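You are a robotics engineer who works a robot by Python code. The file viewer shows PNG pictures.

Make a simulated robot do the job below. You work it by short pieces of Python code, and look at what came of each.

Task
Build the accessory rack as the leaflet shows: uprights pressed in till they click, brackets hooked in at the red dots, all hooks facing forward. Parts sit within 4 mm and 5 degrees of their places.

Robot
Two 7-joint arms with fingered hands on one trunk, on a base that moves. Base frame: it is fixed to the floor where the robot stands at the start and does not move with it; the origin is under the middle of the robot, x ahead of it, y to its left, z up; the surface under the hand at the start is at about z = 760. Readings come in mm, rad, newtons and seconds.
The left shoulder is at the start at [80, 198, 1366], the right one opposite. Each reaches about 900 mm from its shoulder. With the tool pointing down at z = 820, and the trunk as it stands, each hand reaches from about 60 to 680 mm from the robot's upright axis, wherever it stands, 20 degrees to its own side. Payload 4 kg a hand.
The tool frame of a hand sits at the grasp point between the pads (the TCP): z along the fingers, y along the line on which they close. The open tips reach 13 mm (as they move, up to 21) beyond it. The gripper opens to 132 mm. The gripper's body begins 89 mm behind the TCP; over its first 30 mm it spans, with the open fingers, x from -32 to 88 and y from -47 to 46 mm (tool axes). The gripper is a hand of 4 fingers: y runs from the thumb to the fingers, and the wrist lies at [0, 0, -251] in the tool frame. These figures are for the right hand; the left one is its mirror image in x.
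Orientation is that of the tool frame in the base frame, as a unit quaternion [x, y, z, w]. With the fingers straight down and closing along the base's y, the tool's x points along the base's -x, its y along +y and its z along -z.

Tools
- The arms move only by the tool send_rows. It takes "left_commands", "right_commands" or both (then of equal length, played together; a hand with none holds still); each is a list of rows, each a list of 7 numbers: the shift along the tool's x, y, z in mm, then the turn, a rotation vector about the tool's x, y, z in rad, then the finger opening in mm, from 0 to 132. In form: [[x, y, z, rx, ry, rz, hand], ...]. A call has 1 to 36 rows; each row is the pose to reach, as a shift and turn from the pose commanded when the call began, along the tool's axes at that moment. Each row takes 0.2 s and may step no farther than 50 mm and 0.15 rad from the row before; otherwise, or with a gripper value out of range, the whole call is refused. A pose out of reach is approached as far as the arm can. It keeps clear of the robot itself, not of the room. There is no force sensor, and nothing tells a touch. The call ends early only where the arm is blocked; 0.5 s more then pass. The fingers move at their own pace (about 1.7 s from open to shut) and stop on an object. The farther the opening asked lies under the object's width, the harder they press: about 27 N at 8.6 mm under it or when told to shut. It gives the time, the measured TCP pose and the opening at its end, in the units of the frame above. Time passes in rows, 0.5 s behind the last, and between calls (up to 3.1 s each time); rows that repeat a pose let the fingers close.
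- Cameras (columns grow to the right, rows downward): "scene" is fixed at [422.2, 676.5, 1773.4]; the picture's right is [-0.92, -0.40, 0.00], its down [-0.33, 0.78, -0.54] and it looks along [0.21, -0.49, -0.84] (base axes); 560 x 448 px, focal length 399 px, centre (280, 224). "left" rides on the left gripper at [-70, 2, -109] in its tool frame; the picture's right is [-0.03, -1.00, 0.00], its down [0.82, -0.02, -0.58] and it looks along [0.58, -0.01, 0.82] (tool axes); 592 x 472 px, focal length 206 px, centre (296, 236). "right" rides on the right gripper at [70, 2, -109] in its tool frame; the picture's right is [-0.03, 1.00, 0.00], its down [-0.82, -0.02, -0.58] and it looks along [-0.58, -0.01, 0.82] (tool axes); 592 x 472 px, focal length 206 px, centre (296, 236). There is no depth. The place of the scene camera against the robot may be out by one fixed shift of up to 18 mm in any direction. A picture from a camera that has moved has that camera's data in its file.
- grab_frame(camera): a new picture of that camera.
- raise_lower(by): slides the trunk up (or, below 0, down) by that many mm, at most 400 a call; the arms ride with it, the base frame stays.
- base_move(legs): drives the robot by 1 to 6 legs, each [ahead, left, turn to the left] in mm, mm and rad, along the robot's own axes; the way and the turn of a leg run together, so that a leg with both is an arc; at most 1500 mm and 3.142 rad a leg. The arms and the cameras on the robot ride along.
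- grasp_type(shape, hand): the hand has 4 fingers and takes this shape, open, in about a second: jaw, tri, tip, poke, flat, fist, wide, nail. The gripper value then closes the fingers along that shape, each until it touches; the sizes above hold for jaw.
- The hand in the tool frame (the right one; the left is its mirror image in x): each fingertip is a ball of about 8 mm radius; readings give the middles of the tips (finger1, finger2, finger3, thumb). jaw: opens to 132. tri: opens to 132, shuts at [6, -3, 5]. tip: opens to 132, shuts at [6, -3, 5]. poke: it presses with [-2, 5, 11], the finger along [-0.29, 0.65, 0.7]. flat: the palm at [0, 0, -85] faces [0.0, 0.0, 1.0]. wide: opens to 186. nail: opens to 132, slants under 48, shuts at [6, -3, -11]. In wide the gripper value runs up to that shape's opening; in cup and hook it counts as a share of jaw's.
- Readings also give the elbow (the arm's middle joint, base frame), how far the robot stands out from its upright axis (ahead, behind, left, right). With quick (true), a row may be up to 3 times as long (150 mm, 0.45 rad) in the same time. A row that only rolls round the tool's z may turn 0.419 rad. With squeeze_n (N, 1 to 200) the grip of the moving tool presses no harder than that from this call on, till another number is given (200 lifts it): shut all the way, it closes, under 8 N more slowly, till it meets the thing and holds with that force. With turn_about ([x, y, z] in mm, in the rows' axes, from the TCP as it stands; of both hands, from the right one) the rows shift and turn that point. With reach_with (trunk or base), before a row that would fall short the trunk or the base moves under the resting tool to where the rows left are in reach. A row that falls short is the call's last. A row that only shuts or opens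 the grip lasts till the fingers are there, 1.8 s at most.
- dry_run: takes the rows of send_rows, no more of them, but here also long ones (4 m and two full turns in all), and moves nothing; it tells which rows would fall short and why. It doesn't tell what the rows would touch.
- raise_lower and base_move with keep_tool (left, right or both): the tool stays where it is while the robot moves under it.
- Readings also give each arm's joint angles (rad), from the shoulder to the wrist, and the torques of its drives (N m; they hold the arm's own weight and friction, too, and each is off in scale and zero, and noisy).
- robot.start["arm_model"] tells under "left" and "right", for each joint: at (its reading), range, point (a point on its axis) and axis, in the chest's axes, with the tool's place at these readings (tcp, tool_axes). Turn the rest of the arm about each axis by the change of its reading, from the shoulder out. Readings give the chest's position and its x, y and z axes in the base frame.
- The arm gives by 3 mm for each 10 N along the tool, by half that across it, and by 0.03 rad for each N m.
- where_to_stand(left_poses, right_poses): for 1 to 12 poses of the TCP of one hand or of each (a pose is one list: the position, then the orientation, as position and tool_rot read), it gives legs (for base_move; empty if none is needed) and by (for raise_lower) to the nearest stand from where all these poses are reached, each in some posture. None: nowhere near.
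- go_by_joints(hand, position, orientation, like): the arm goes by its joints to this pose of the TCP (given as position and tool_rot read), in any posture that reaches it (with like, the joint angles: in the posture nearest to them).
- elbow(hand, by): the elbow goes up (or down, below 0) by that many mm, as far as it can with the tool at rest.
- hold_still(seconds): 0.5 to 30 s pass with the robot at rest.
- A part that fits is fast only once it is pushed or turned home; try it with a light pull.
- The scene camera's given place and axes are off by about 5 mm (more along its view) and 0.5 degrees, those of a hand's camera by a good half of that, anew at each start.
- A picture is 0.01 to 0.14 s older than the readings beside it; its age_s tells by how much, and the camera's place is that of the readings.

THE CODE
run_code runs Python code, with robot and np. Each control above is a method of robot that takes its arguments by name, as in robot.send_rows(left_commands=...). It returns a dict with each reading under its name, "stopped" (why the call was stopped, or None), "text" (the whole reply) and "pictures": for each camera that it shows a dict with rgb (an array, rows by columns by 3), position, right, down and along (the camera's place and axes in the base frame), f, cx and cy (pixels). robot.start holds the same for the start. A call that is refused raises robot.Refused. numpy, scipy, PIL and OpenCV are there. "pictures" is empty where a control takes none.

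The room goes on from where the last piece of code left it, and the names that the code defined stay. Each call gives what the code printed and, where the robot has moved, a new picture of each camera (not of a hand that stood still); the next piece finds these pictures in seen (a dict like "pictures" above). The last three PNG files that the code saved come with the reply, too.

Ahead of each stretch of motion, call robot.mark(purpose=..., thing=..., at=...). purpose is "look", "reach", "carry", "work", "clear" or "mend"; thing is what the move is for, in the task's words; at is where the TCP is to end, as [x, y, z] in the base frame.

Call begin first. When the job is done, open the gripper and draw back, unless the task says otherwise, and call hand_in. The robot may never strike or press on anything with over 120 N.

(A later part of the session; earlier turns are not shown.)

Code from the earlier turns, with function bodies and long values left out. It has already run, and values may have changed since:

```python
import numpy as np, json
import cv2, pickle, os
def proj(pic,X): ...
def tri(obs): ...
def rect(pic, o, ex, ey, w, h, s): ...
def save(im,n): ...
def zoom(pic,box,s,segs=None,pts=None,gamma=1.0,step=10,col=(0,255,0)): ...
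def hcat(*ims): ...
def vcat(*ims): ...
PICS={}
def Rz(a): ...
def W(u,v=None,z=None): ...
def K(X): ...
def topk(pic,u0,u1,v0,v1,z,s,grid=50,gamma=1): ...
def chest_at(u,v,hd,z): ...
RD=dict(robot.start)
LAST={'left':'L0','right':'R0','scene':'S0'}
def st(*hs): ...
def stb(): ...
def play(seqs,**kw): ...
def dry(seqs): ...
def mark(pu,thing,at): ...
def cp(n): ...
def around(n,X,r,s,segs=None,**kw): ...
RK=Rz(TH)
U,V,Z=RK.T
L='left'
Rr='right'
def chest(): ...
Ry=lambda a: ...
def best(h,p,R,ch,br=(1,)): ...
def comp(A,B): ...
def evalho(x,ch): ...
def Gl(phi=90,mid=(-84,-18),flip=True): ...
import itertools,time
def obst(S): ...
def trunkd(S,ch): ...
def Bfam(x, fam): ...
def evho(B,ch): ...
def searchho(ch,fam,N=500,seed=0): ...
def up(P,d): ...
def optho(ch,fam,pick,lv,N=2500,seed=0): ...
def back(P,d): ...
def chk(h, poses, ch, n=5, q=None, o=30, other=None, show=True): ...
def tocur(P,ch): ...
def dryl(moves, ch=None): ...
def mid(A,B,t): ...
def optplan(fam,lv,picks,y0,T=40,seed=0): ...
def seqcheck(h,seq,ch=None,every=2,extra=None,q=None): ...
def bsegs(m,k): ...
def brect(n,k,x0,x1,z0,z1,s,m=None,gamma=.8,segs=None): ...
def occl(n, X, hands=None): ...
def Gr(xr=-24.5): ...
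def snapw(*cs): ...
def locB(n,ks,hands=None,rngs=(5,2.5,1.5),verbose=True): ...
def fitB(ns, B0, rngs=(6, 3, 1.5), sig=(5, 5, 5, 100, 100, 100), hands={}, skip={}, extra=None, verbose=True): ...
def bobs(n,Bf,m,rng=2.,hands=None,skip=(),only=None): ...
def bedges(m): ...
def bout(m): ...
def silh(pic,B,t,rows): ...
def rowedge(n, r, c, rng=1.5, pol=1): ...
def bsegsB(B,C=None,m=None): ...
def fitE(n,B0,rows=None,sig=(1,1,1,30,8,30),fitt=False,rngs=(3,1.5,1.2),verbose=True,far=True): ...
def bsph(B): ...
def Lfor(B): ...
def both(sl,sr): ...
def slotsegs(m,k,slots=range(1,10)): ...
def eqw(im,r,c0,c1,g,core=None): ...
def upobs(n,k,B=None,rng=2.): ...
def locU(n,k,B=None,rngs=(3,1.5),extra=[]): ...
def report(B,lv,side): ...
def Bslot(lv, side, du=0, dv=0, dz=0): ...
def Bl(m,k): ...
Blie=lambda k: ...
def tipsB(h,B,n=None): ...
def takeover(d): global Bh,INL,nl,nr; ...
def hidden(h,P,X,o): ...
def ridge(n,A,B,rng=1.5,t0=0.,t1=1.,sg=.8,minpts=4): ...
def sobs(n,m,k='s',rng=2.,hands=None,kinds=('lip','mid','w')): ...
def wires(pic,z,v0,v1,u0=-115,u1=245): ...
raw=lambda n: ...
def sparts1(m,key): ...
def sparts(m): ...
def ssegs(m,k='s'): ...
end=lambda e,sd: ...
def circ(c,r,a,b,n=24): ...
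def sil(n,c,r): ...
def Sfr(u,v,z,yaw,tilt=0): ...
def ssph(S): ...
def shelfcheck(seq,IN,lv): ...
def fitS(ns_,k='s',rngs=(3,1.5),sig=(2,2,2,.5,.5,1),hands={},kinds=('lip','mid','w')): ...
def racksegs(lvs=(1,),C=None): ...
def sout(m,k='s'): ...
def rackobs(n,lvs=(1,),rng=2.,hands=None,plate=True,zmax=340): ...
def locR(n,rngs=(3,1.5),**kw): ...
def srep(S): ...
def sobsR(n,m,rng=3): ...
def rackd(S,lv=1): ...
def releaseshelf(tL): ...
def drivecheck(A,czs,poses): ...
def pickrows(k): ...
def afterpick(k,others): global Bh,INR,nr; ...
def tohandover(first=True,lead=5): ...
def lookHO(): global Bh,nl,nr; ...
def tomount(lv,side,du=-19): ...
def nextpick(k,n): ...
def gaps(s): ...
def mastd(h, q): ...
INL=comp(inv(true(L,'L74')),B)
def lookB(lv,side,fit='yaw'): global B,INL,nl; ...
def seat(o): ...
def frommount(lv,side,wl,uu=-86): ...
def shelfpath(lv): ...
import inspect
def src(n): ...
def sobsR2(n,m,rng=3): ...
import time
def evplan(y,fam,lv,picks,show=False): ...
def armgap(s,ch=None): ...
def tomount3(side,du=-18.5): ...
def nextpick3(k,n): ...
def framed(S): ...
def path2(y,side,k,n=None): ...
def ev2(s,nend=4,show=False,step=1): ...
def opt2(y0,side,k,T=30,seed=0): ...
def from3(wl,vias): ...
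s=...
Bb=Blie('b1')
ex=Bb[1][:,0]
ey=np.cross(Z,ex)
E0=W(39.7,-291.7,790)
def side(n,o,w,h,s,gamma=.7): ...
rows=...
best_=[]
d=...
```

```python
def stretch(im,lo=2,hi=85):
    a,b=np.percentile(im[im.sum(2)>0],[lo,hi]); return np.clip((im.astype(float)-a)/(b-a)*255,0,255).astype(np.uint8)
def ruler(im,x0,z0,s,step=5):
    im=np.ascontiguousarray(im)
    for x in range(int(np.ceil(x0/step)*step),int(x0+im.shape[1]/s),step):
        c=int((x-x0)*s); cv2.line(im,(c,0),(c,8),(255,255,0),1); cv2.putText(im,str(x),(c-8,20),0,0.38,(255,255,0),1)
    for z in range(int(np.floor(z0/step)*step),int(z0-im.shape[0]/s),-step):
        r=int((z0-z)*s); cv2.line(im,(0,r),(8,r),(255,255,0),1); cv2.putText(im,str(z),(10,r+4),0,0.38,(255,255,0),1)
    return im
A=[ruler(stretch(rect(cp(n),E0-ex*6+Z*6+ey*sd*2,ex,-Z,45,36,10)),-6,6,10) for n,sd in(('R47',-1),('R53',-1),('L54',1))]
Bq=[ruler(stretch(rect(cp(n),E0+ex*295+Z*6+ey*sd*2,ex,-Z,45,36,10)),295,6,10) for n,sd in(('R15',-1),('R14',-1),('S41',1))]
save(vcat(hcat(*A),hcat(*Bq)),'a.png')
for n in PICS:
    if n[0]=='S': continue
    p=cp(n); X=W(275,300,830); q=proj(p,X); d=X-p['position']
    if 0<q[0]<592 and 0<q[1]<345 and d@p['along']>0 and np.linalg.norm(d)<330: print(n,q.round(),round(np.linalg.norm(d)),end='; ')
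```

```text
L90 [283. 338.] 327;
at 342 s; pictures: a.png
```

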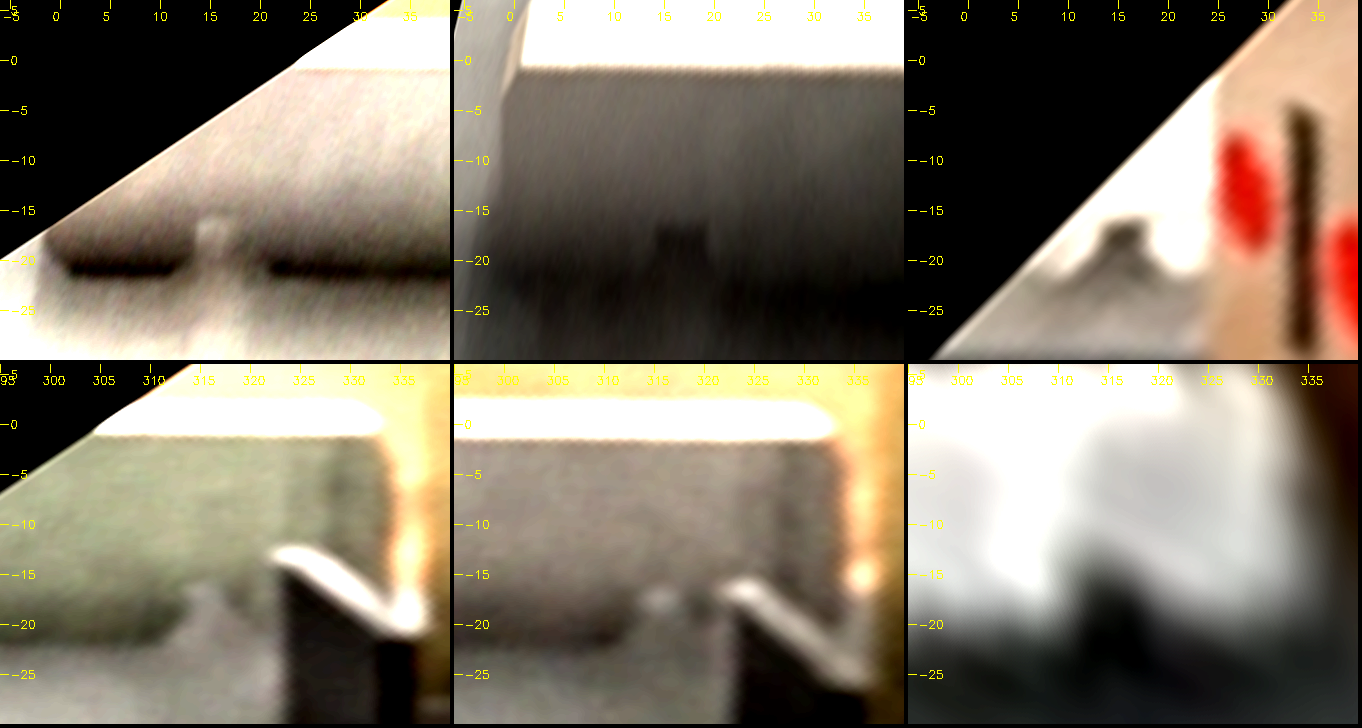

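```python
out=[]
for n in PICS:
    if n[0]=='S': continue
    p=cp(n); v=[]
    for j in range(7):
        X=E0+ex*315-ey*(42+j*30)+Z*20; q=proj(p,X); d=X-p['position']
        v.append(int(0<q[0]<592 and 0<q[1]<345 and d@p['along']>0 and not occl(n,X)))
    X=E0+ex*315-ey*130+Z*20; dd=np.linalg.norm(X-p['position'])
    if any(v) and dd<380: k=p['position']-E0; print(n,np.round([k@ex,k@ey,k[2]]).astype(int),v,round(dd))
save(zoom(cp('R15'),(150,130,592,370),3,gamma=.6),'a.png'); save(zoom(cp('R23'),(150,130,592,370),3,gamma=.6),'b.png'); save(zoom(cp('R32'),(50,130,492,370),3,gamma=.6),'c.png')
```

```text
R13 [ 160 -249  214] [0, 0, 0, 0, 1, 1, 1] 276
R14 [ 164 -233  125] [1, 1, 0, 0, 0, 1, 1] 211
L45 [ 17  33 149] [1, 1, 1, 1, 0, 0, 0] 363
R15 [ 163 -232  104] [1, 1, 1, 0, 0, 1, 1] 201
L46 [ 17  32 149] [1, 1, 1, 1, 0, 0, 0] 363
R16 [ 166 -231  103] [1, 1, 1, 1, 0, 1, 1] 198
R17 [ 164 -231  132] [1, 1, 0, 0, 0, 1, 1] 213
L47 [ 18  32 149] [1, 1, 1, 1, 0, 0, 0] 363
R18 [241 -36 238] [1, 1, 1, 1, 0, 0, 1] 249
L48 [ 18  32 149] [1, 1, 1, 1, 0, 0, 0] 363
R19 [241 -36 238] [1, 1, 1, 1, 0, 0, 1] 249
L49 [100  27 135] [1, 1, 1, 0, 0, 0, 0] 290
R20 [242 -35 238] [1, 1, 1, 1, 0, 0, 1] 249
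L50 [100  27 136] [1, 1, 1, 0, 0, 0, 1] 291
R21 [247 -33 266] [1, 1, 1, 1, 0, 0, 1] 273
L51 [100  28 136] [1, 1, 1, 0, 0, 0, 1] 291
R22 [ 165 -148  125] [0, 0, 1, 1, 1, 1, 0] 184
R23 [ 164 -149  124] [0, 0, 1, 1, 1, 1, 0] 184
R24 [ 164 -147  103] [1, 0, 1, 1, 1, 1, 0] 173
L58 [ 32  34 147] [1, 1, 1, 1, 0, 0, 0] 351
R25 [241 -35 237] [1, 1, 1, 1, 0, 0, 1] 248
L59 [ 99  25 136] [1, 1, 1, 0, 0, 0, 0] 290
R26 [246 -31 266] [1, 1, 1, 1, 0, 0, 1] 275
L60 [100  27 134] [1, 1, 1, 0, 0, 0, 1] 289
R31 [162 -87 140] [1, 1, 1, 1, 1, 0, 0] 199
R32 [166 -64 103] [1, 1, 1, 0, 0, 1, 1] 183
R33 [238 -26 332] [1, 1, 1, 1, 1, 0, 0] 338
L72 [ 96  31 230] [1, 1, 1, 1, 1, 0, 0] 344
R34 [242 -21 360] [1, 1, 1, 1, 1, 0, 0] 364
L73 [ 96  31 230] [1, 1, 1, 1, 1, 1, 0] 343
R36 [  28 -230  164] [1, 0, 0, 0, 0, 0, 0] 337
R39 [204 -28 332] [1, 1, 1, 1, 1, 1, 0] 346
L81 [ 59  29 229] [1, 1, 1, 1, 1, 0, 0] 367
R40 [209 -26 359] [1, 1, 1, 1, 1, 1, 0] 370
L82 [ 59  30 229] [1, 1, 1, 1, 1, 1, 0] 367
R46 [  21 -142  199] [1, 1, 1, 1, 1, 1, 1] 344
at 342 s; pictures: a.png, b.png, c.png
```

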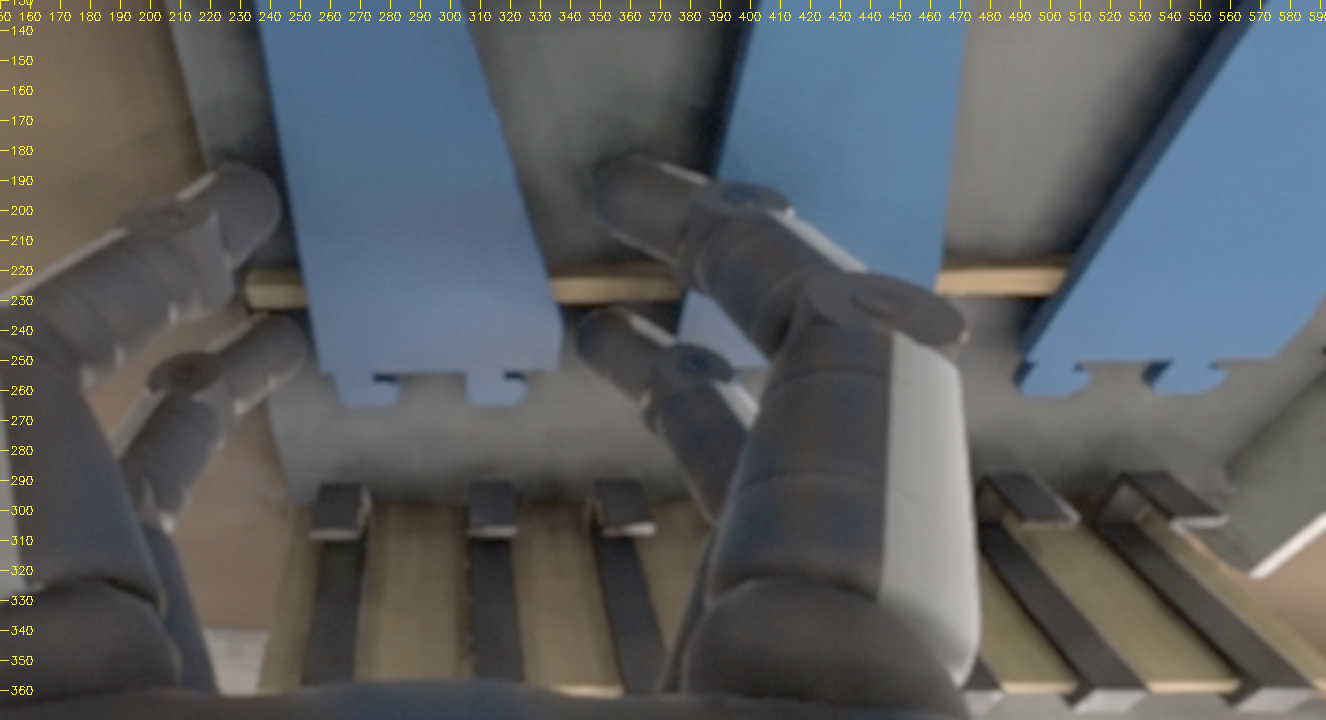

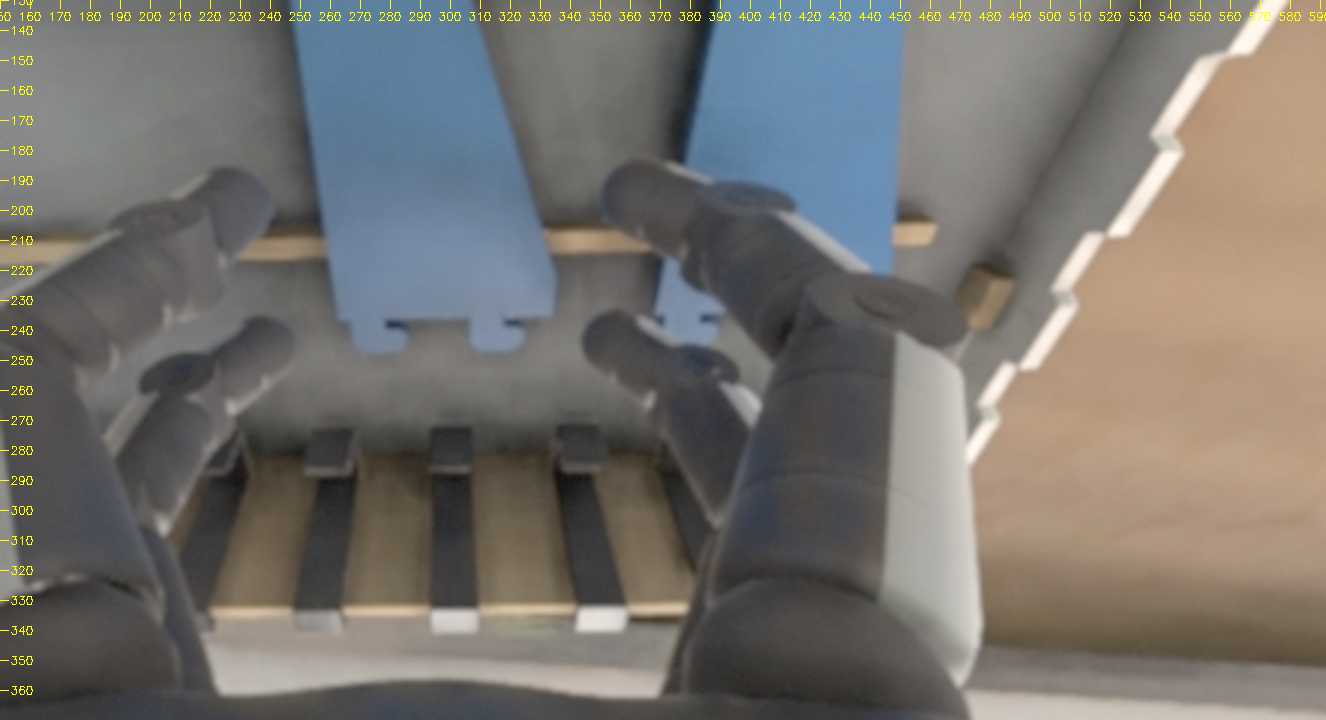

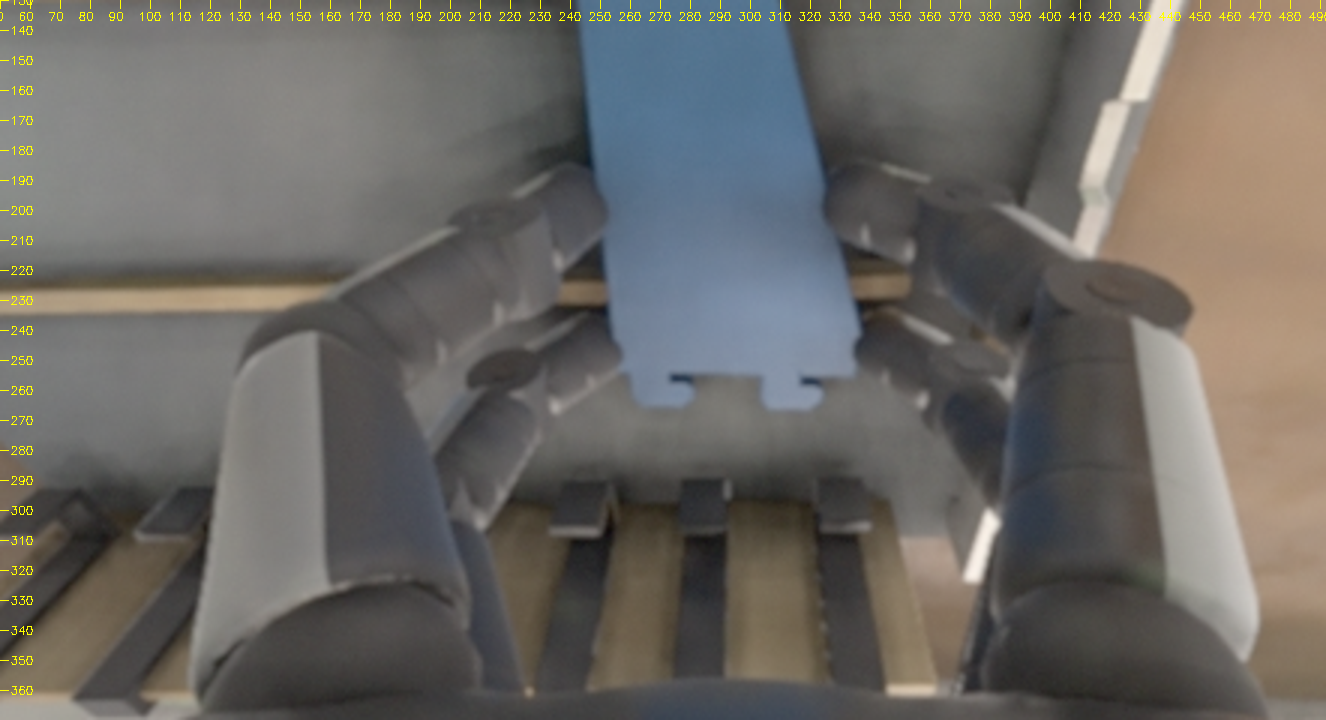

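```python
TF=(E0,np.stack([ex,ey,Z],1))
def Tr(x,y,z): return E0+ex*x+ey*y+Z*(z-790)
def Tk(X): d=np.array(X)-E0; return np.array([d@ex,d@ey,d[2]+790])
save(hcat(zoom(cp('R15'),(465,280,592,372),7,gamma=.55),),'a.png')
save(hcat(zoom(cp('R14'),(450,260,585,355),7,gamma=.55),),'b.png')
save(vcat(hcat(around('R18',Tr(318,-60,805),(35,45),8,gamma=.55),around('L50',Tr(318,-60,805),(40,35),9,gamma=.55)),hcat(around('S41',Tr(318,-80,805),(28,28),11,gamma=.55),around('R13',Tr(318,-200,805),(45,35),8,gamma=.55))),'c.png')
```

```text
at 342 s; pictures: a.png, b.png, c.png
```

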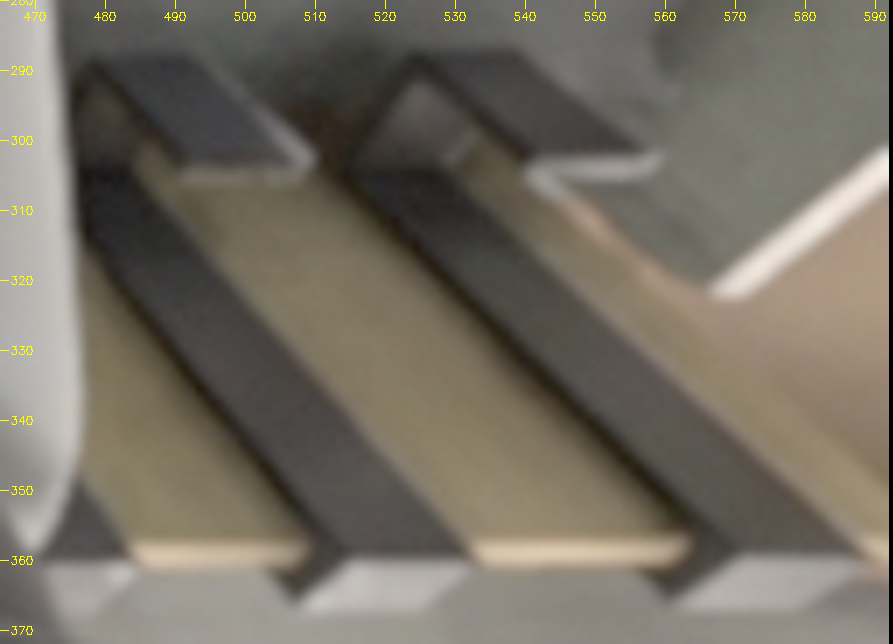

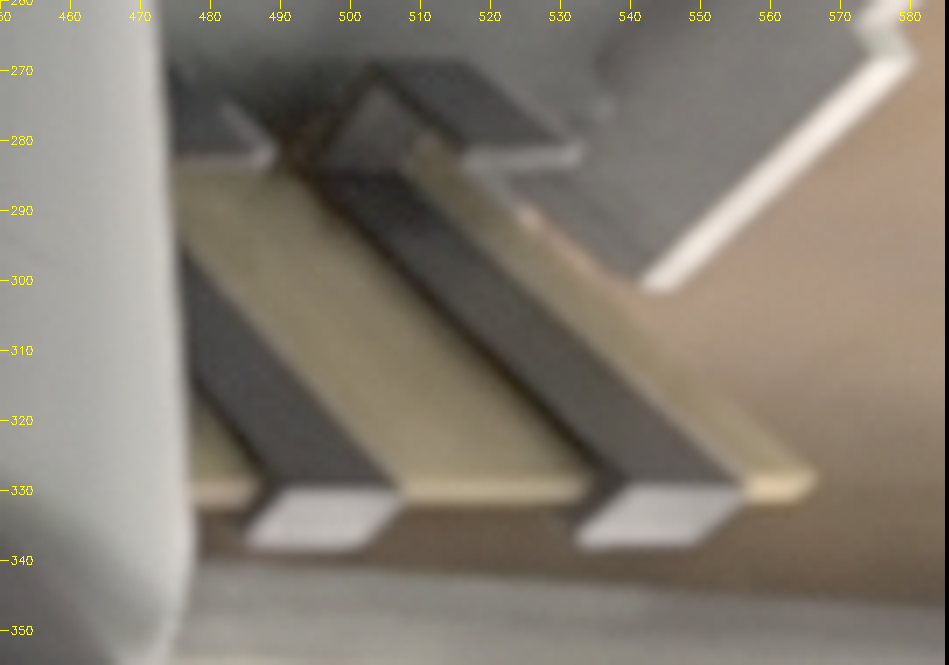

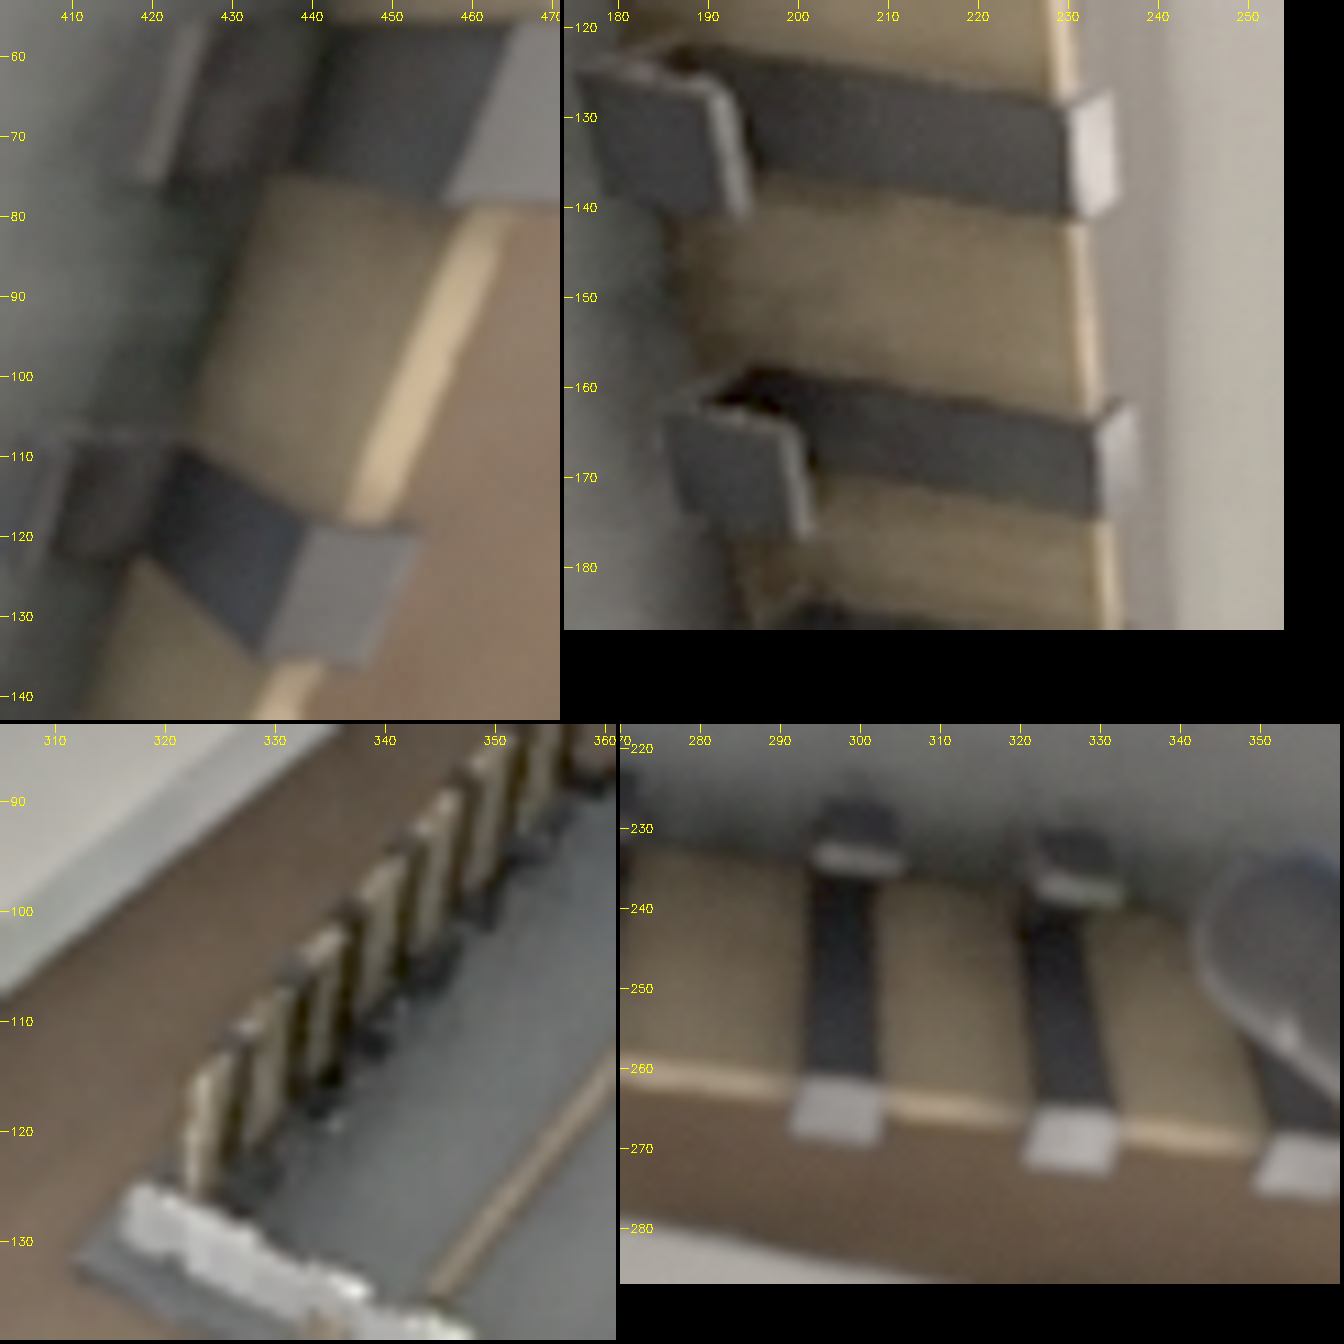

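```python
def T2(name,*obs):
    X,e=tri([(cp(n),uv) for n,uv in obs]); print(name,Tk(X).round(1),np.round(e,1).tolist()); return X
T2('h1 f-',('R15',(569.5,359.5)),('R14',(540,329.5)),('R18',(456,78)),('L50',(230.8,141.3)))
T2('h1 f+',('R15',(587.5,359.5)),('R14',(557,329.3)),('R18',(465,56)),('L50',(230,129)))
T2('h1 b-',('R15',(561,366.5)),('R14',(532,338)),('L50',(235.7,138.7)))
T2('h1 b+',('R15',(578,366.5)),('R14',(549,337.8)),('L50',(234.7,127)))
T2('h2 f-',('R15',(514.5,360)),('R14',(490.5,330)),('R18',(433,135.3)),('L50',(233.5,175)))
T2('h2 f+',('R15',(533,360)),('R14',(508,330)),('R18',(439,118.8)),('L50',(233,164)))
T2('h2 b-',('R15',(507.5,367)),('R14',(485,338.3)),('R18',(446.5,136.3)))
T2('h2 b+',('R15',(525,367)),('R14',(500.5,338.3)),('R18',(453.7,119.7)))
T2('h1 lip-',('R15',(540.5,302.5)),('L50',(192.5,141)),('R14',(516.5,281.3)))
T2('h1 lip+',('R15',(560,301.7)),('L50',(189.7,127)),('R14',(533.5,280.5)))
T2('h1 bot-',('R15',(524,287.5)),('L50',(180.5,138.5)),('R14',(503,269)))
T2('h1 bot+',('R15',(538.5,287)),('L50',(175.5,125)),('R14',(517,268.7)))
```

```text
h1 f- [319.8 -46.1 825. ] [[0.4, -0.8], [0.0, -0.2], [0.2, 1.1], [0.3, -0.3]]
h1 f+ [319.6 -34.  825.4] [[0.9, -0.7], [-0.6, 0.1], [0.0, 0.7], [0.2, -0.2]]
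h1 b- [330.2 -46.2 825.9] [[-0.6, 0.4], [0.5, -0.4], [-0.0, -0.0]]
h1 b+ [329.6 -34.2 826.2] [[0.5, 0.2], [-0.6, -0.4], [0.2, -0.0]]
h2 f- [319.7 -84.1 825. ] [[-0.3, -0.9], [0.3, -0.2], [-0.1, 0.8], [0.4, -0.3]]
h2 f+ [319.5 -71.3 825.3] [[0.5, -0.7], [-0.2, -0.2], [0.7, 0.2], [0.2, 0.2]]
h2 b- [329.9 -83.8 825.8] [[-0.1, 0.1], [0.4, -0.5], [0.3, 0.3]]
h2 b+ [329.8 -71.6 826. ] [[-0.1, 0.1], [0.4, -0.5], [0.4, 0.4]]
h1 lip- [301.4 -46.6 792.3] [[-0.1, -0.2], [0.2, -0.0], [-0.0, 0.0]]
h1 lip+ [300.2 -33.3 792.9] [[-0.1, -0.1], [-0.0, 0.0], [0.2, 0.1]]
h1 bot- [301.2 -46.5 778.3] [[0.2, 0.5], [-1.1, 0.1], [0.2, 0.6]]
h1 bot+ [301.  -34.  777.6] [[0.5, -0.0], [-0.0, -0.0], [-0.4, 0.1]]
at 342 s; pictures: none, as the robot has not moved
```

```python
RP=(Tr(166,0,785),Ry(10)); RM=[(W(-112,0,z),Ry(90)) for z in(1095,1135)]
ch=chest(); stb()
print('rail pick',best(Rr,*RP,ch),best(Rr,*up(RP,60),ch)); print('rail place',[best(Rr,*P,ch) for P in RM],[best(Rr,P[0],Ry(-90),ch) for P in RM])
HY=[-40-37.5*j for j in range(7)]
def hp(y,z,yaw): return (Tr(324.8,y,z),Ry(yaw))
res=[]
for u,v,hd in itertools.product((-400,-430,-460),(-380,-440,-500,-560,-620),(30,45,60,75,90)):
    for yp,ym in((100,90),(-80,-90)):
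        lo=[(min(best(Rr,*hp(y,z,yp),chest_at(u,v,hd,cz))[1] for y in(-58,-265) for z in(825,)),cz) for cz in(1250,1300,1350,1400,1425)]
        if max(lo)[0]<0: continue
        hi=[(min(best(Rr,W(-112,y,z),Ry(ym),chest_at(u,v,hd,cz))[1] for y in(-112,95) for z in(1100,1130)),cz) for cz in(1250,1300,1350,1400,1425)]
        one=max((min(a[0],b[0]),a[1]) for a,b in zip(lo,hi))
        res.append((round(min(max(lo)[0],max(hi)[0]),2),round(one[0],2),one[1],u,v,hd,yp,[round(float(a[0]),2) for a in lo],[round(float(a[0]),2) for a in hi]))
res.sort(reverse=True); [print(*r_) for r_ in res[:10]]; res.sort(key=lambda r_:-r_[1]); print(); [print(*r_) for r_ in res[:8]]
print(RD['stands out'])
```

```text
base [-474.82 -371.77] hd 46.3 chest z 1429.4 t 342.3 {'left': 'L103', 'right': 'R55', 'scene': 'S41'}
rail pick (None, -9) (array([0.43, 0.51, 0.22, 0.69, 2.63, 1.69, 1.26]), np.float64(0.23484528371435687))
rail place [(array([-0.42,  0.08,  1.29,  0.59,  2.11,  2.57,  0.19]), np.float64(0.29722634367980705)), (array([-0.42,  0.11,  1.49,  0.36,  2.11,  2.57,  0.19]), np.float64(0.16583918736782466))] [(array([-0.42,  0.06,  1.42,  0.42,  2.21,  2.44, -2.85]), np.float64(0.14717706808533926)), (array([-0.42,  0.11,  1.6 ,  0.19,  2.21,  2.44, -2.85]), np.float64(0.06221050886252688))]
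-0.1 -9 1425 -400 -440 45 100 [0.27, -9.0, -9.0, -9.0, -9.0] [-9.0, -9.0, -9.0, -9.0, -0.1]
-0.1 -9 1425 -400 -440 45 -80 [0.2, -9.0, -9.0, -9.0, -9.0] [-9.0, -9.0, -9.0, -9.0, -0.1]
-0.11 -9 1425 -400 -500 60 100 [0.35, -9.0, -9.0, -9.0, -9.0] [-9.0, -9.0, -9.0, -9.0, -0.11]
-0.11 -9 1425 -400 -560 75 100 [0.35, -9.0, -9.0, -9.0, -9.0] [-9.0, -9.0, -9.0, -9.0, -0.11]
-0.13 -9 1425 -400 -500 60 -80 [0.26, -9.0, -9.0, -9.0, -9.0] [-9.0, -9.0, -9.0, -9.0, -0.13]
-0.13 -9 1425 -400 -560 75 -80 [0.26, -9.0, -9.0, -9.0, -9.0] [-9.0, -9.0, -9.0, -9.0, -0.13]
-9 -9 1425 -400 -380 75 100 [0.33, -9.0, -9.0, -9.0, -9.0] [-9.0, -9.0, -9.0, -9.0, -9.0]
-9 -9 1425 -400 -380 75 -80 [0.33, -9.0, -9.0, -9.0, -9.0] [-9.0, -9.0, -9.0, -9.0, -9.0]
-9 -9 1425 -400 -380 60 100 [0.4, 0.24, -9.0, -9.0, -9.0] [-9.0, -9.0, -9.0, -9.0, -9.0]
-9 -9 1425 -400 -380 60 -80 [0.4, 0.24, -9.0, -9.0, -9.0] [-9.0, -9.0, -9.0, -9.0, -9.0]

-0.1 -9 1425 -400 -440 45 100 [0.27, -9.0, -9.0, -9.0, -9.0] [-9.0, -9.0, -9.0, -9.0, -0.1]
-0.1 -9 1425 -400 -440 45 -80 [0.2, -9.0, -9.0, -9.0, -9.0] [-9.0, -9.0, -9.0, -9.0, -0.1]
-0.11 -9 1425 -400 -500 60 100 [0.35, -9.0, -9.0, -9.0, -9.0] [-9.0, -9.0, -9.0, -9.0, -0.11]
-0.11 -9 1425 -400 -560 75 100 [0.35, -9.0, -9.0, -9.0, -9.0] [-9.0, -9.0, -9.0, -9.0, -0.11]
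-0.13 -9 1425 -400 -500 60 -80 [0.26, -9.0, -9.0, -9.0, -9.0] [-9.0, -9.0, -9.0, -9.0, -0.13]
-0.13 -9 1425 -400 -560 75 -80 [0.26, -9.0, -9.0, -9.0, -9.0] [-9.0, -9.0, -9.0, -9.0, -0.13]
-9 -9 1425 -400 -380 75 100 [0.33, -9.0, -9.0, -9.0, -9.0] [-9.0, -9.0, -9.0, -9.0, -9.0]
-9 -9 1425 -400 -380 75 -80 [0.33, -9.0, -9.0, -9.0, -9.0] [-9.0, -9.0, -9.0, -9.0, -9.0]
[656.0, 275.0, 289.0, 618.0]
at 342 s; pictures: none, as the robot has not moved
```

```python
def mastu(u,v,hd):
    c,s_=np.cos(np.radians(hd)),np.sin(np.radians(hd)); return max(u+x*c-y*s_ for x,y in((-45,108),(-45,-108),(-230,108),(-230,-108)))
res=[]; CZ=(1250,1300,1350,1390,1425); t_=time.time()
for u,v,hd in itertools.product((-310,-340,-370,-400,-430),(-400,-440,-480,-520,-560,-600),(30,45,60,75,90,105)):
    if mastu(u,v,hd)>-235: continue
    lo=[(min(best(Rr,*hp(y,825,100),chest_at(u,v,hd,cz))[1] for y in(-58,-283)),cz) for cz in CZ]
    if max(lo)[0]<0: continue
    hi=[[(min(best(Rr,W(-112,y,z),Ry(90),chest_at(u,v,hd,cz))[1] for z in(1100,1120))) for y in(-130,-56,19,94)] for cz in(1390,1425)]
    res.append((round(min(max(lo)[0],np.max(hi,0).min()),2),u,v,hd,[round(float(a[0]),2) for a in lo],np.round(hi,2).tolist()))
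res.sort(key=lambda r_:-r_[0]); [print(*r_) for r_ in res[:16]]; print(time.time()-t_)
# reach band of the tool-down pose
for dz in(305,325,600,525,475,425):
    print(dz,[(d,round(float(best(Rr,np.array([78+d,-198,1425-dz]),Rz(np.radians(0))@np.diag([-1,1,-1.]),(np.array([0,0,1425.]),np.eye(3)))[1]),2)) for d in range(300,700,30)])
```

```text
0.0 -310 -520 60 [0.54, 0.45, 0.35, 0.24, 0.14] [[-9.0, 0.16, 0.3, 0.29], [0.0, 0.3, 0.4, -9.0]]
0.0 -340 -520 60 [0.51, 0.4, 0.27, 0.14, -9.0] [[-9.0, 0.16, 0.3, 0.3], [0.0, 0.3, 0.4, -9.0]]
-0.1 -310 -400 30 [0.51, 0.4, 0.27, -9.0, -9.0] [[-9.0, 0.14, 0.3, 0.43], [-0.1, 0.18, 0.34, 0.47]]
-0.1 -310 -440 45 [0.54, 0.45, 0.35, 0.23, 0.14] [[-9.0, 0.09, 0.3, 0.43], [-0.1, 0.14, 0.31, 0.51]]
-0.1 -340 -400 30 [0.4, 0.27, -9.0, -9.0, -9.0] [[-9.0, 0.14, 0.3, 0.42], [-0.1, 0.2, 0.34, 0.42]]
-0.1 -340 -440 45 [0.51, 0.4, 0.27, 0.11, -9.0] [[-9.0, 0.1, 0.3, 0.43], [-0.1, 0.14, 0.32, 0.49]]
-0.1 -370 -400 30 [0.27, -9.0, -9.0, -9.0, -9.0] [[-9.0, 0.14, 0.3, 0.38], [-0.1, 0.23, 0.36, 0.41]]
-0.1 -370 -440 45 [0.4, 0.31, -9.0, -9.0, -9.0] [[-9.0, 0.12, 0.3, 0.43], [-0.1, 0.16, 0.32, 0.47]]
-0.1 -400 -440 45 [0.27, -9.0, -9.0, -9.0, -9.0] [[-9.0, 0.14, 0.3, 0.43], [-0.1, 0.19, 0.33, 0.51]]
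-0.11 -340 -560 75 [0.54, 0.4, 0.31, 0.17, -9.0] [[-9.0, 0.14, 0.3, 0.43], [-0.11, 0.21, 0.35, 0.38]]
-0.11 -370 -560 75 [0.45, 0.35, 0.2, -9.0, -9.0] [[-9.0, 0.14, 0.3, 0.41], [-0.11, 0.22, 0.35, 0.4]]
-0.11 -370 -600 90 [0.31, 0.31, -9.0, -9.0, -9.0] [[-9.0, 0.1, 0.3, 0.42], [-0.11, 0.15, 0.32, 0.48]]
-0.11 -400 -560 75 [0.35, -9.0, -9.0, -9.0, -9.0] [[-9.0, 0.14, 0.3, 0.42], [-0.11, 0.25, 0.36, 0.42]]
-0.11 -400 -600 90 [0.31, -9.0, -9.0, -9.0, -9.0] [[-9.0, 0.13, 0.3, 0.42], [-0.11, 0.18, 0.33, 0.49]]
-9.0 -310 -400 45 [0.54, 0.51, 0.35, 0.27, 0.17] [[-9.0, -9.0, 0.21, 0.3], [-9.0, 0.04, 0.3, 0.43]]
-9.0 -310 -400 60 [0.54, 0.51, 0.4, 0.27, 0.2] [[-9.0, -9.0, -0.1, 0.25], [-9.0, -9.0, 0.14, 0.3]]
2.7094905376434326
305 [(300, -9.0), (330, -9.0), (360, -9.0), (390, -0.11), (420, -0.11), (450, 0.14), (480, 0.21), (510, 0.3), (540, 0.3), (570, 0.4), (600, 0.42), (630, 0.45), (660, -9.0), (690, -9.0)]
325 [(300, -9.0), (330, -9.0), (360, -0.11), (390, -0.11), (420, 0.11), (450, 0.14), (480, 0.3), (510, 0.36), (540, 0.42), (570, 0.42), (600, 0.48), (630, 0.38), (660, -9.0), (690, -9.0)]
600 [(300, 0.4), (330, 0.35), (360, 0.35), (390, 0.35), (420, 0.31), (450, 0.31), (480, 0.27), (510, 0.2), (540, 0.14), (570, -9.0), (600, -9.0), (630, -9.0), (660, -9.0), (690, -9.0)]
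525 [(300, 0.54), (330, 0.54), (360, 0.54), (390, 0.54), (420, 0.51), (450, 0.51), (480, 0.45), (510, 0.4), (540, 0.35), (570, 0.23), (600, -9.0), (630, -9.0), (660, -9.0), (690, -9.0)]
475 [(300, 0.47), (330, 0.54), (360, 0.54), (390, 0.54), (420, 0.54), (450, 0.54), (480, 0.54), (510, 0.51), (540, 0.45), (570, 0.38), (600, 0.27), (630, -9.0), (660, -9.0), (690, -9.0)]
425 [(300, 0.3), (330, 0.3), (360, 0.34), (390, 0.42), (420, 0.42), (450, 0.51), (480, 0.54), (510, 0.54), (540, 0.54), (570, 0.51), (600, 0.4), (630, -9.0), (660, -9.0), (690, -9.0)]
at 342 s; pictures: none, as the robot has not moved
```

```python
for n in PICS:
    if n[0]=='R' and np.linalg.norm(PICS[n]['tcp']-W(15,-633,960))<10: print(n)
cand=[n for n in PICS if n[0]=='R' and np.linalg.norm(PICS[n]['tcp']-W(15,-633,960))<10]
print([ (n,K(PICS[n]['tcp']).round()) for n in('R39','R40','R41')])
im=[topk(cp('L94'),-450,500,-900,-100,761,.9,100),topk(cp('L102'),-450,500,-900,-100,761,.9,100)]
save(hcat(topk(cp('L94'),-450,500,-900,-100,761,.9,100),topk(cp('S41'),-450,500,-900,-100,761,.9,100)),'a.png')
save(hcat(topk(cp('R55'),-900,500,-1500,0,0,.5,200,gamma=.7),topk(cp('S41'),-900,500,-1500,0,0,.5,200,gamma=.7)),'b.png')
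print(list(seen.keys()))
```

```text
[('R39', array([ 242., -369., 1021.])), ('R40', array([ 247., -366., 1048.])), ('R41', array([ -59., -322.,  962.]))]
['scene', 'right', 'left']
at 342 s; pictures: a.png, b.png
```

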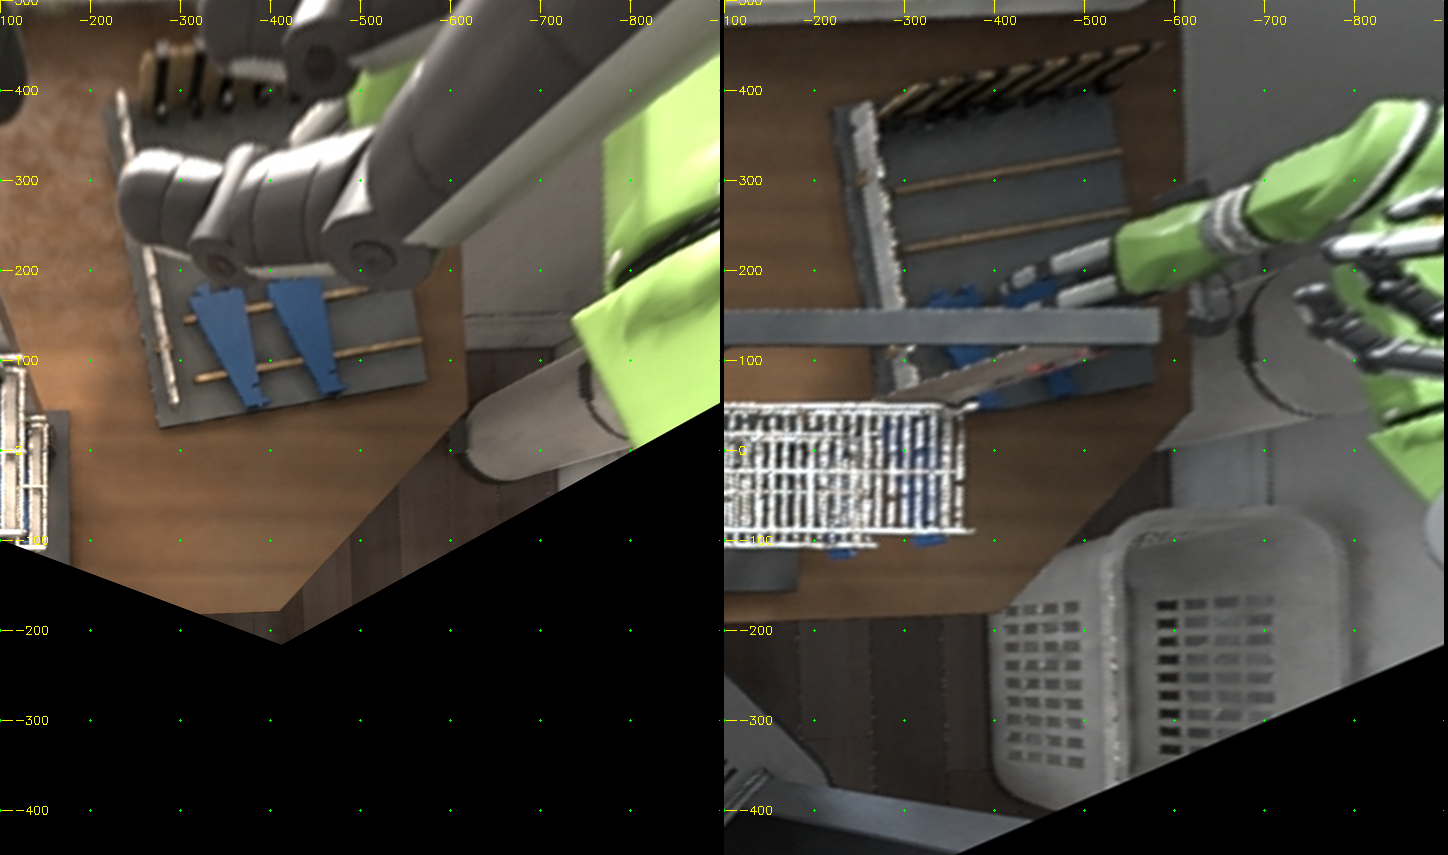

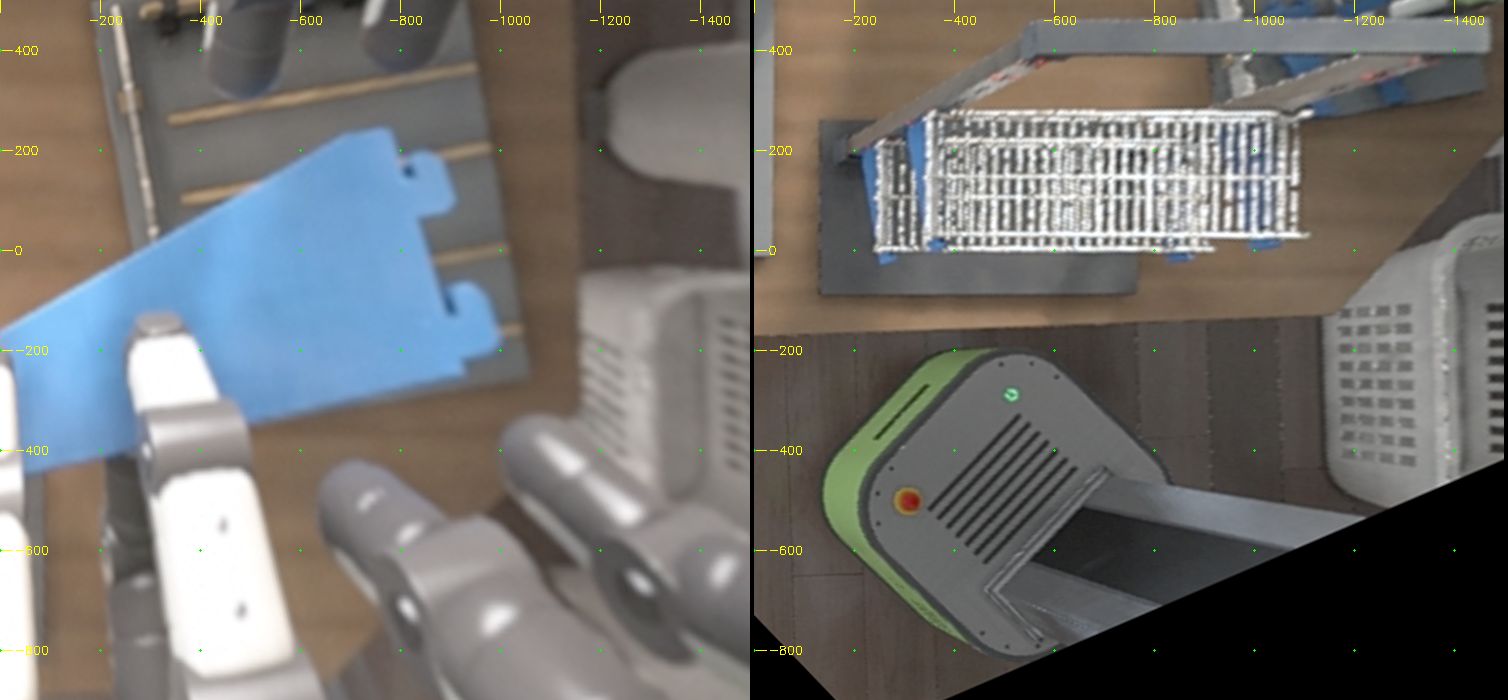

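```python
def baseclear(u,v,hd):
    # rounded square (half 289 x 280, corner 100) against the table's side panel (u>=45, v -610..-570)
    R=Rz(np.radians(hd))[:2,:2]; P=np.array([[45,-610],[45,-570],[45,-590]])-[u,v]; k=np.abs(P@R); d=np.maximum(k-[285-100,289-100],0); return (np.linalg.norm(d,axis=1)-100).min()
res=[]; t_=time.time()
for u,v,hd in itertools.product((-280,-295,-310,-325),(-520,-540,-560,-580,-600,-620,-640),(60,70,80,90,100)):
    bc=baseclear(u,v,hd)
    if bc<20: continue
    ch=chest_at(u,v,hd,1427)
    lo=[best(Rr,*hp(y,825,100),ch)[1] for y in(-22,-96,-171,-246)]
    hi=[min(best(Rr,W(-112,y,z),Ry(90),ch)[1] for z in(1099,1115)) for y in(-94,-56,19,94)]
    res.append((round(min(lo+hi),2),u,v,hd,round(bc),np.round(lo,2).tolist(),np.round(hi,2).tolist(),round(float(best(Rr,*RP,ch)[1]),2)))
res.sort(key=lambda r_:-r_[0]); [print(*r_) for r_ in res[:14]]
print(best(Rr,*hp(-96,825,100),chest_at(*res[0][1:4],1427)),best(Rr,W(-112,-94,1115),Ry(90),chest_at(*res[0][1:4],1427)),best(Rr,W(-112,94,1115),Ry(90),chest_at(*res[0][1:4],1427)))
print(RD['trunk travel left (down, up)'])
```

```text
0.14 -280 -540 70 27 [0.2, 0.24, 0.27, 0.27] [0.14, 0.24, 0.38, 0.39] 0.27
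0.14 -280 -580 80 29 [0.2, 0.24, 0.27, 0.27] [0.14, 0.26, 0.39, 0.42] 0.27
0.14 -280 -620 90 36 [0.17, 0.2, 0.24, 0.24] [0.14, 0.29, 0.41, 0.32] 0.24
0.14 -295 -540 70 41 [0.17, 0.24, 0.24, 0.24] [0.14, 0.23, 0.38, 0.38] 0.27
0.14 -295 -580 80 44 [0.17, 0.2, 0.24, 0.24] [0.14, 0.25, 0.39, 0.43] 0.24
0.14 -310 -540 70 55 [0.14, 0.2, 0.24, 0.24] [0.14, 0.23, 0.38, 0.4] 0.23
0.11 -280 -640 100 36 [0.14, 0.2, 0.24, 0.23] [0.11, 0.2, 0.36, 0.5] 0.24
0.09 -295 -620 90 51 [0.09, 0.2, 0.2, 0.24] [0.14, 0.28, 0.41, 0.31] 0.24
0.08 -280 -600 90 36 [0.2, 0.24, 0.24, 0.24] [0.08, 0.16, 0.35, 0.53] 0.27
0.08 -295 -600 90 51 [0.14, 0.2, 0.24, 0.24] [0.08, 0.16, 0.35, 0.54] 0.27
0.06 -280 -560 80 33 [0.2, 0.24, 0.27, 0.27] [0.06, 0.14, 0.34, 0.5] 0.27
0.06 -295 -560 80 48 [0.2, 0.24, 0.24, 0.24] [0.06, 0.14, 0.34, 0.5] 0.27
0.05 -280 -520 70 34 [0.24, 0.27, 0.27, 0.27] [0.05, 0.14, 0.33, 0.48] 0.27
0.05 -310 -560 80 62 [0.14, 0.2, 0.24, 0.2] [0.05, 0.14, 0.33, 0.49] 0.27
(array([ 0.79,  0.38,  0.27,  0.75,  2.63,  1.69, -0.26]), np.float64(0.23533940891634675)) (array([-0.45, -0.12,  1.51,  0.63,  1.98,  2.72,  0.5 ]), np.float64(0.14175633030316037)) (array([-0.42,  1.14,  0.11,  0.52,  2.35,  2.22,  0.85]), np.float64(0.4891848643653489))
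[-834.0, 6.0]
at 342 s; pictures: none, as the robot has not moved
```

```python
H=(-292,-545,70); chH=chest_at(*H,1427)
tR=tocur(up(RP,80),chH); print(K(tR[0]))
yb=opt2([7.8,52,-191,1181,.64,-125,-235,1112,.88,15,12,250,-490,1078,.32],-1,(tR[0],tR[1],22),T=45)
s=path2(yb,-1,(tR[0],tR[1],22)); r=dry(s); seqcheck(L,s[L],extra=bsph(INL),every=2); gaps(s); print(armgap(s))
```

```text
[  95.27 -313.57  867.4 ]
[7.8, 51.81, -191.0, 1181.0, 0.6, -125.0, -235.7, 1116.23, 0.91, 15.0, 12.0, 277.93, -482.33, 1061.47, 0.33] 20 [('ml', 16, 1.1), ('ml', 19, 1.2), ('ml', 18, 1.2), ('aa', 6, 1.27), ('fr', 12, 1.3), ('aa', 5, 1.32)]
20 rows: every row is in reach
left fingertips at the last pose, as now bent (base frame): [[271.0, -55.0, 1084.0], [305.0, -67.0, 1088.0], [310.0, -55.0, 1088.0], [275.0, -42.0, 1085.0]]
right fingertips at the last pose, as now bent (base frame): [[437.0, -234.0, 863.0], [467.0, -254.0, 863.0], [421.0, -323.0, 863.0], [392.0, -302.0, 863.0]]
1 [ 218. -223. 1161.] [-0.93  0.41  0.77  0.47  2.53  0.5   0.2 ] m 0.33 frame 79 low 1119
3 [ 167. -219. 1174.] [-0.95  0.12  1.17  0.42  2.48  0.65  0.23] m 0.38 frame 72 low 1136
5 [ 140. -213. 1176.] [-0.99  0.44  0.26  1.38  2.37  1.25  0.09] m 0.50 frame 74 low 1098
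7 [ 114. -206. 1177.] [-1.    0.41  0.41  1.32  2.24  1.54  0.16] m 0.62 frame 66 low 1114
9 [  87. -200. 1179.] [-1.    0.44  0.46  1.29  2.13  1.83  0.19] m 0.73 frame 61 low 1128
11 [  54. -197. 1176.] [-0.99  0.36  0.73  1.11  2.06  2.06  0.25] m 0.80 frame 42 low 1151
13 [   1. -205. 1162.] [-0.99  0.21  0.96  1.03  1.98  2.3   0.3 ] m 0.56 frame 32 low 1132
15 [ -69. -222. 1137.] [-0.99 -0.08  1.32  0.9   1.99  2.44  0.44] m 0.34 frame 53 low 1101
17 [-119. -213. 1111.] [-0.92 -0.22  1.34  1.03  1.97  2.64  0.42] m 0.22 frame 52 low 1068
19 [-115. -157. 1092.] [-0.75 -0.17  1.3   0.95  2.08  2.62  0.4 ] m 0.24 frame 2 low 1044
20 [-114. -150. 1090.] [-0.72 -0.21  1.42  0.81  2.19  2.5   0.49] m 0.24 frame 1 low 1041
hands [24, 34, 27, 54, 91, 108, 113, 120, 126, 131, 131, 126, 119, 113, 109, 109, 112, 124, 136, 140]
shelf [193, 190, 193, 188, 184, 183, 183, 185, 182, 180, 176, 168, 161, 148, 136, 119, 97, 70, 60, 57]
[25, 62, 80, 63, 52, 46, 45, 48, 58, 71, 78, 80, 80, 79, 72, 66, 78, 99, 119, 126]
at 342 s; pictures: scene
```

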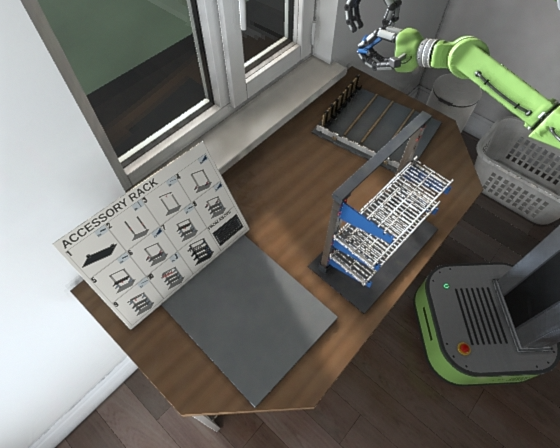

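```python
exec(inspect.getsource(path2).replace("    sl=plan({L:v+[Mt]}","    else: v+=[(W(-130,-158,z+2),Mt[1])]\n    sl=plan({L:v+[Mt]}"))
s=path2(yb,-1,(tR[0],tR[1],22)); r=dry(s); print(ev2(s,nend=3)); print([round(framed(bsph(comp(l_[:2],INL)))) for l_ in s[L]])
if 'every row is in reach' in r['text'] and ev2(s,nend=3)[0]>.75:
    mark('carry','bracket',s[L][-1][0]); play(s); st(); lookB.prev=None; o=lookB(3,-1); nr,=snapw('right')
```

```text
21 rows: every row is in reach
left fingertips at the last pose, as now bent (base frame): [[271.0, -55.0, 1084.0], [305.0, -67.0, 1088.0], [310.0, -55.0, 1088.0], [275.0, -42.0, 1085.0]]
right fingertips at the last pose, as now bent (base frame): [[437.0, -234.0, 863.0], [467.0, -254.0, 863.0], [421.0, -323.0, 863.0], [392.0, -302.0, 863.0]]
(np.float64(0.9260994341360518), [('ml', 17, np.float64(0.9260994341360518)), ('ml', 19, np.float64(1.1118617226766259)), ('ml', 20, np.float64(1.195323294257944)), ('aa', 6, np.float64(1.2631267488196913)), ('ml', 18, np.float64(1.2691528919847905)), ('hh', 2, np.float64(1.2906227616157477))])
[187, 163, 143, 129, 116, 104, 93, 83, 72, 60, 47, 37, 33, 45, 50, 69, 69, 48, 18, 10, 5]
left at [-112.14 -153.82 1091.6 ] -cmd [ 1.57 -4.14  1.9 ] rot-cmd [-0.01  0.22 -0.07] w 0.1 q [-0.74 -0.14  1.27  0.96  2.07  2.65  0.39]
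right at [  97.07 -314.79  867.9 ] -cmd [ 1.81 -1.22  0.5 ] rot-cmd [ 0.11  0.01 -0.18] w 20.5 q [ 0.46 -0.19  0.76  1.04  2.5   1.97  1.51]
L104 shift [-0.91 -0.53 -0.31] rot [ 1.91  0.71 -0.35] sd [1.07 0.66 0.79 2.27 2.65 2.81] rms 0.80 n 8
fitE [ 0.03  0.69  0.01 -0.43  0.16  6.19  3.9 ] sd [0.05 0.06 0.05 1.96 0.49 0.69 0.  ] rms 0.50 rows 76 cross [(array([-125.,  -18.]), np.float64(169.85)), (array([-125.,    8.]), np.float64(192.63))] [-1.  -1.3]
hook tips vs slot centres: upper [-7.46 -4.64  1.22] lower [-7.58 -4.6   1.22] rot [0.07 0.21 0.26]
at 348 s; pictures: scene, right, left, a.png
```

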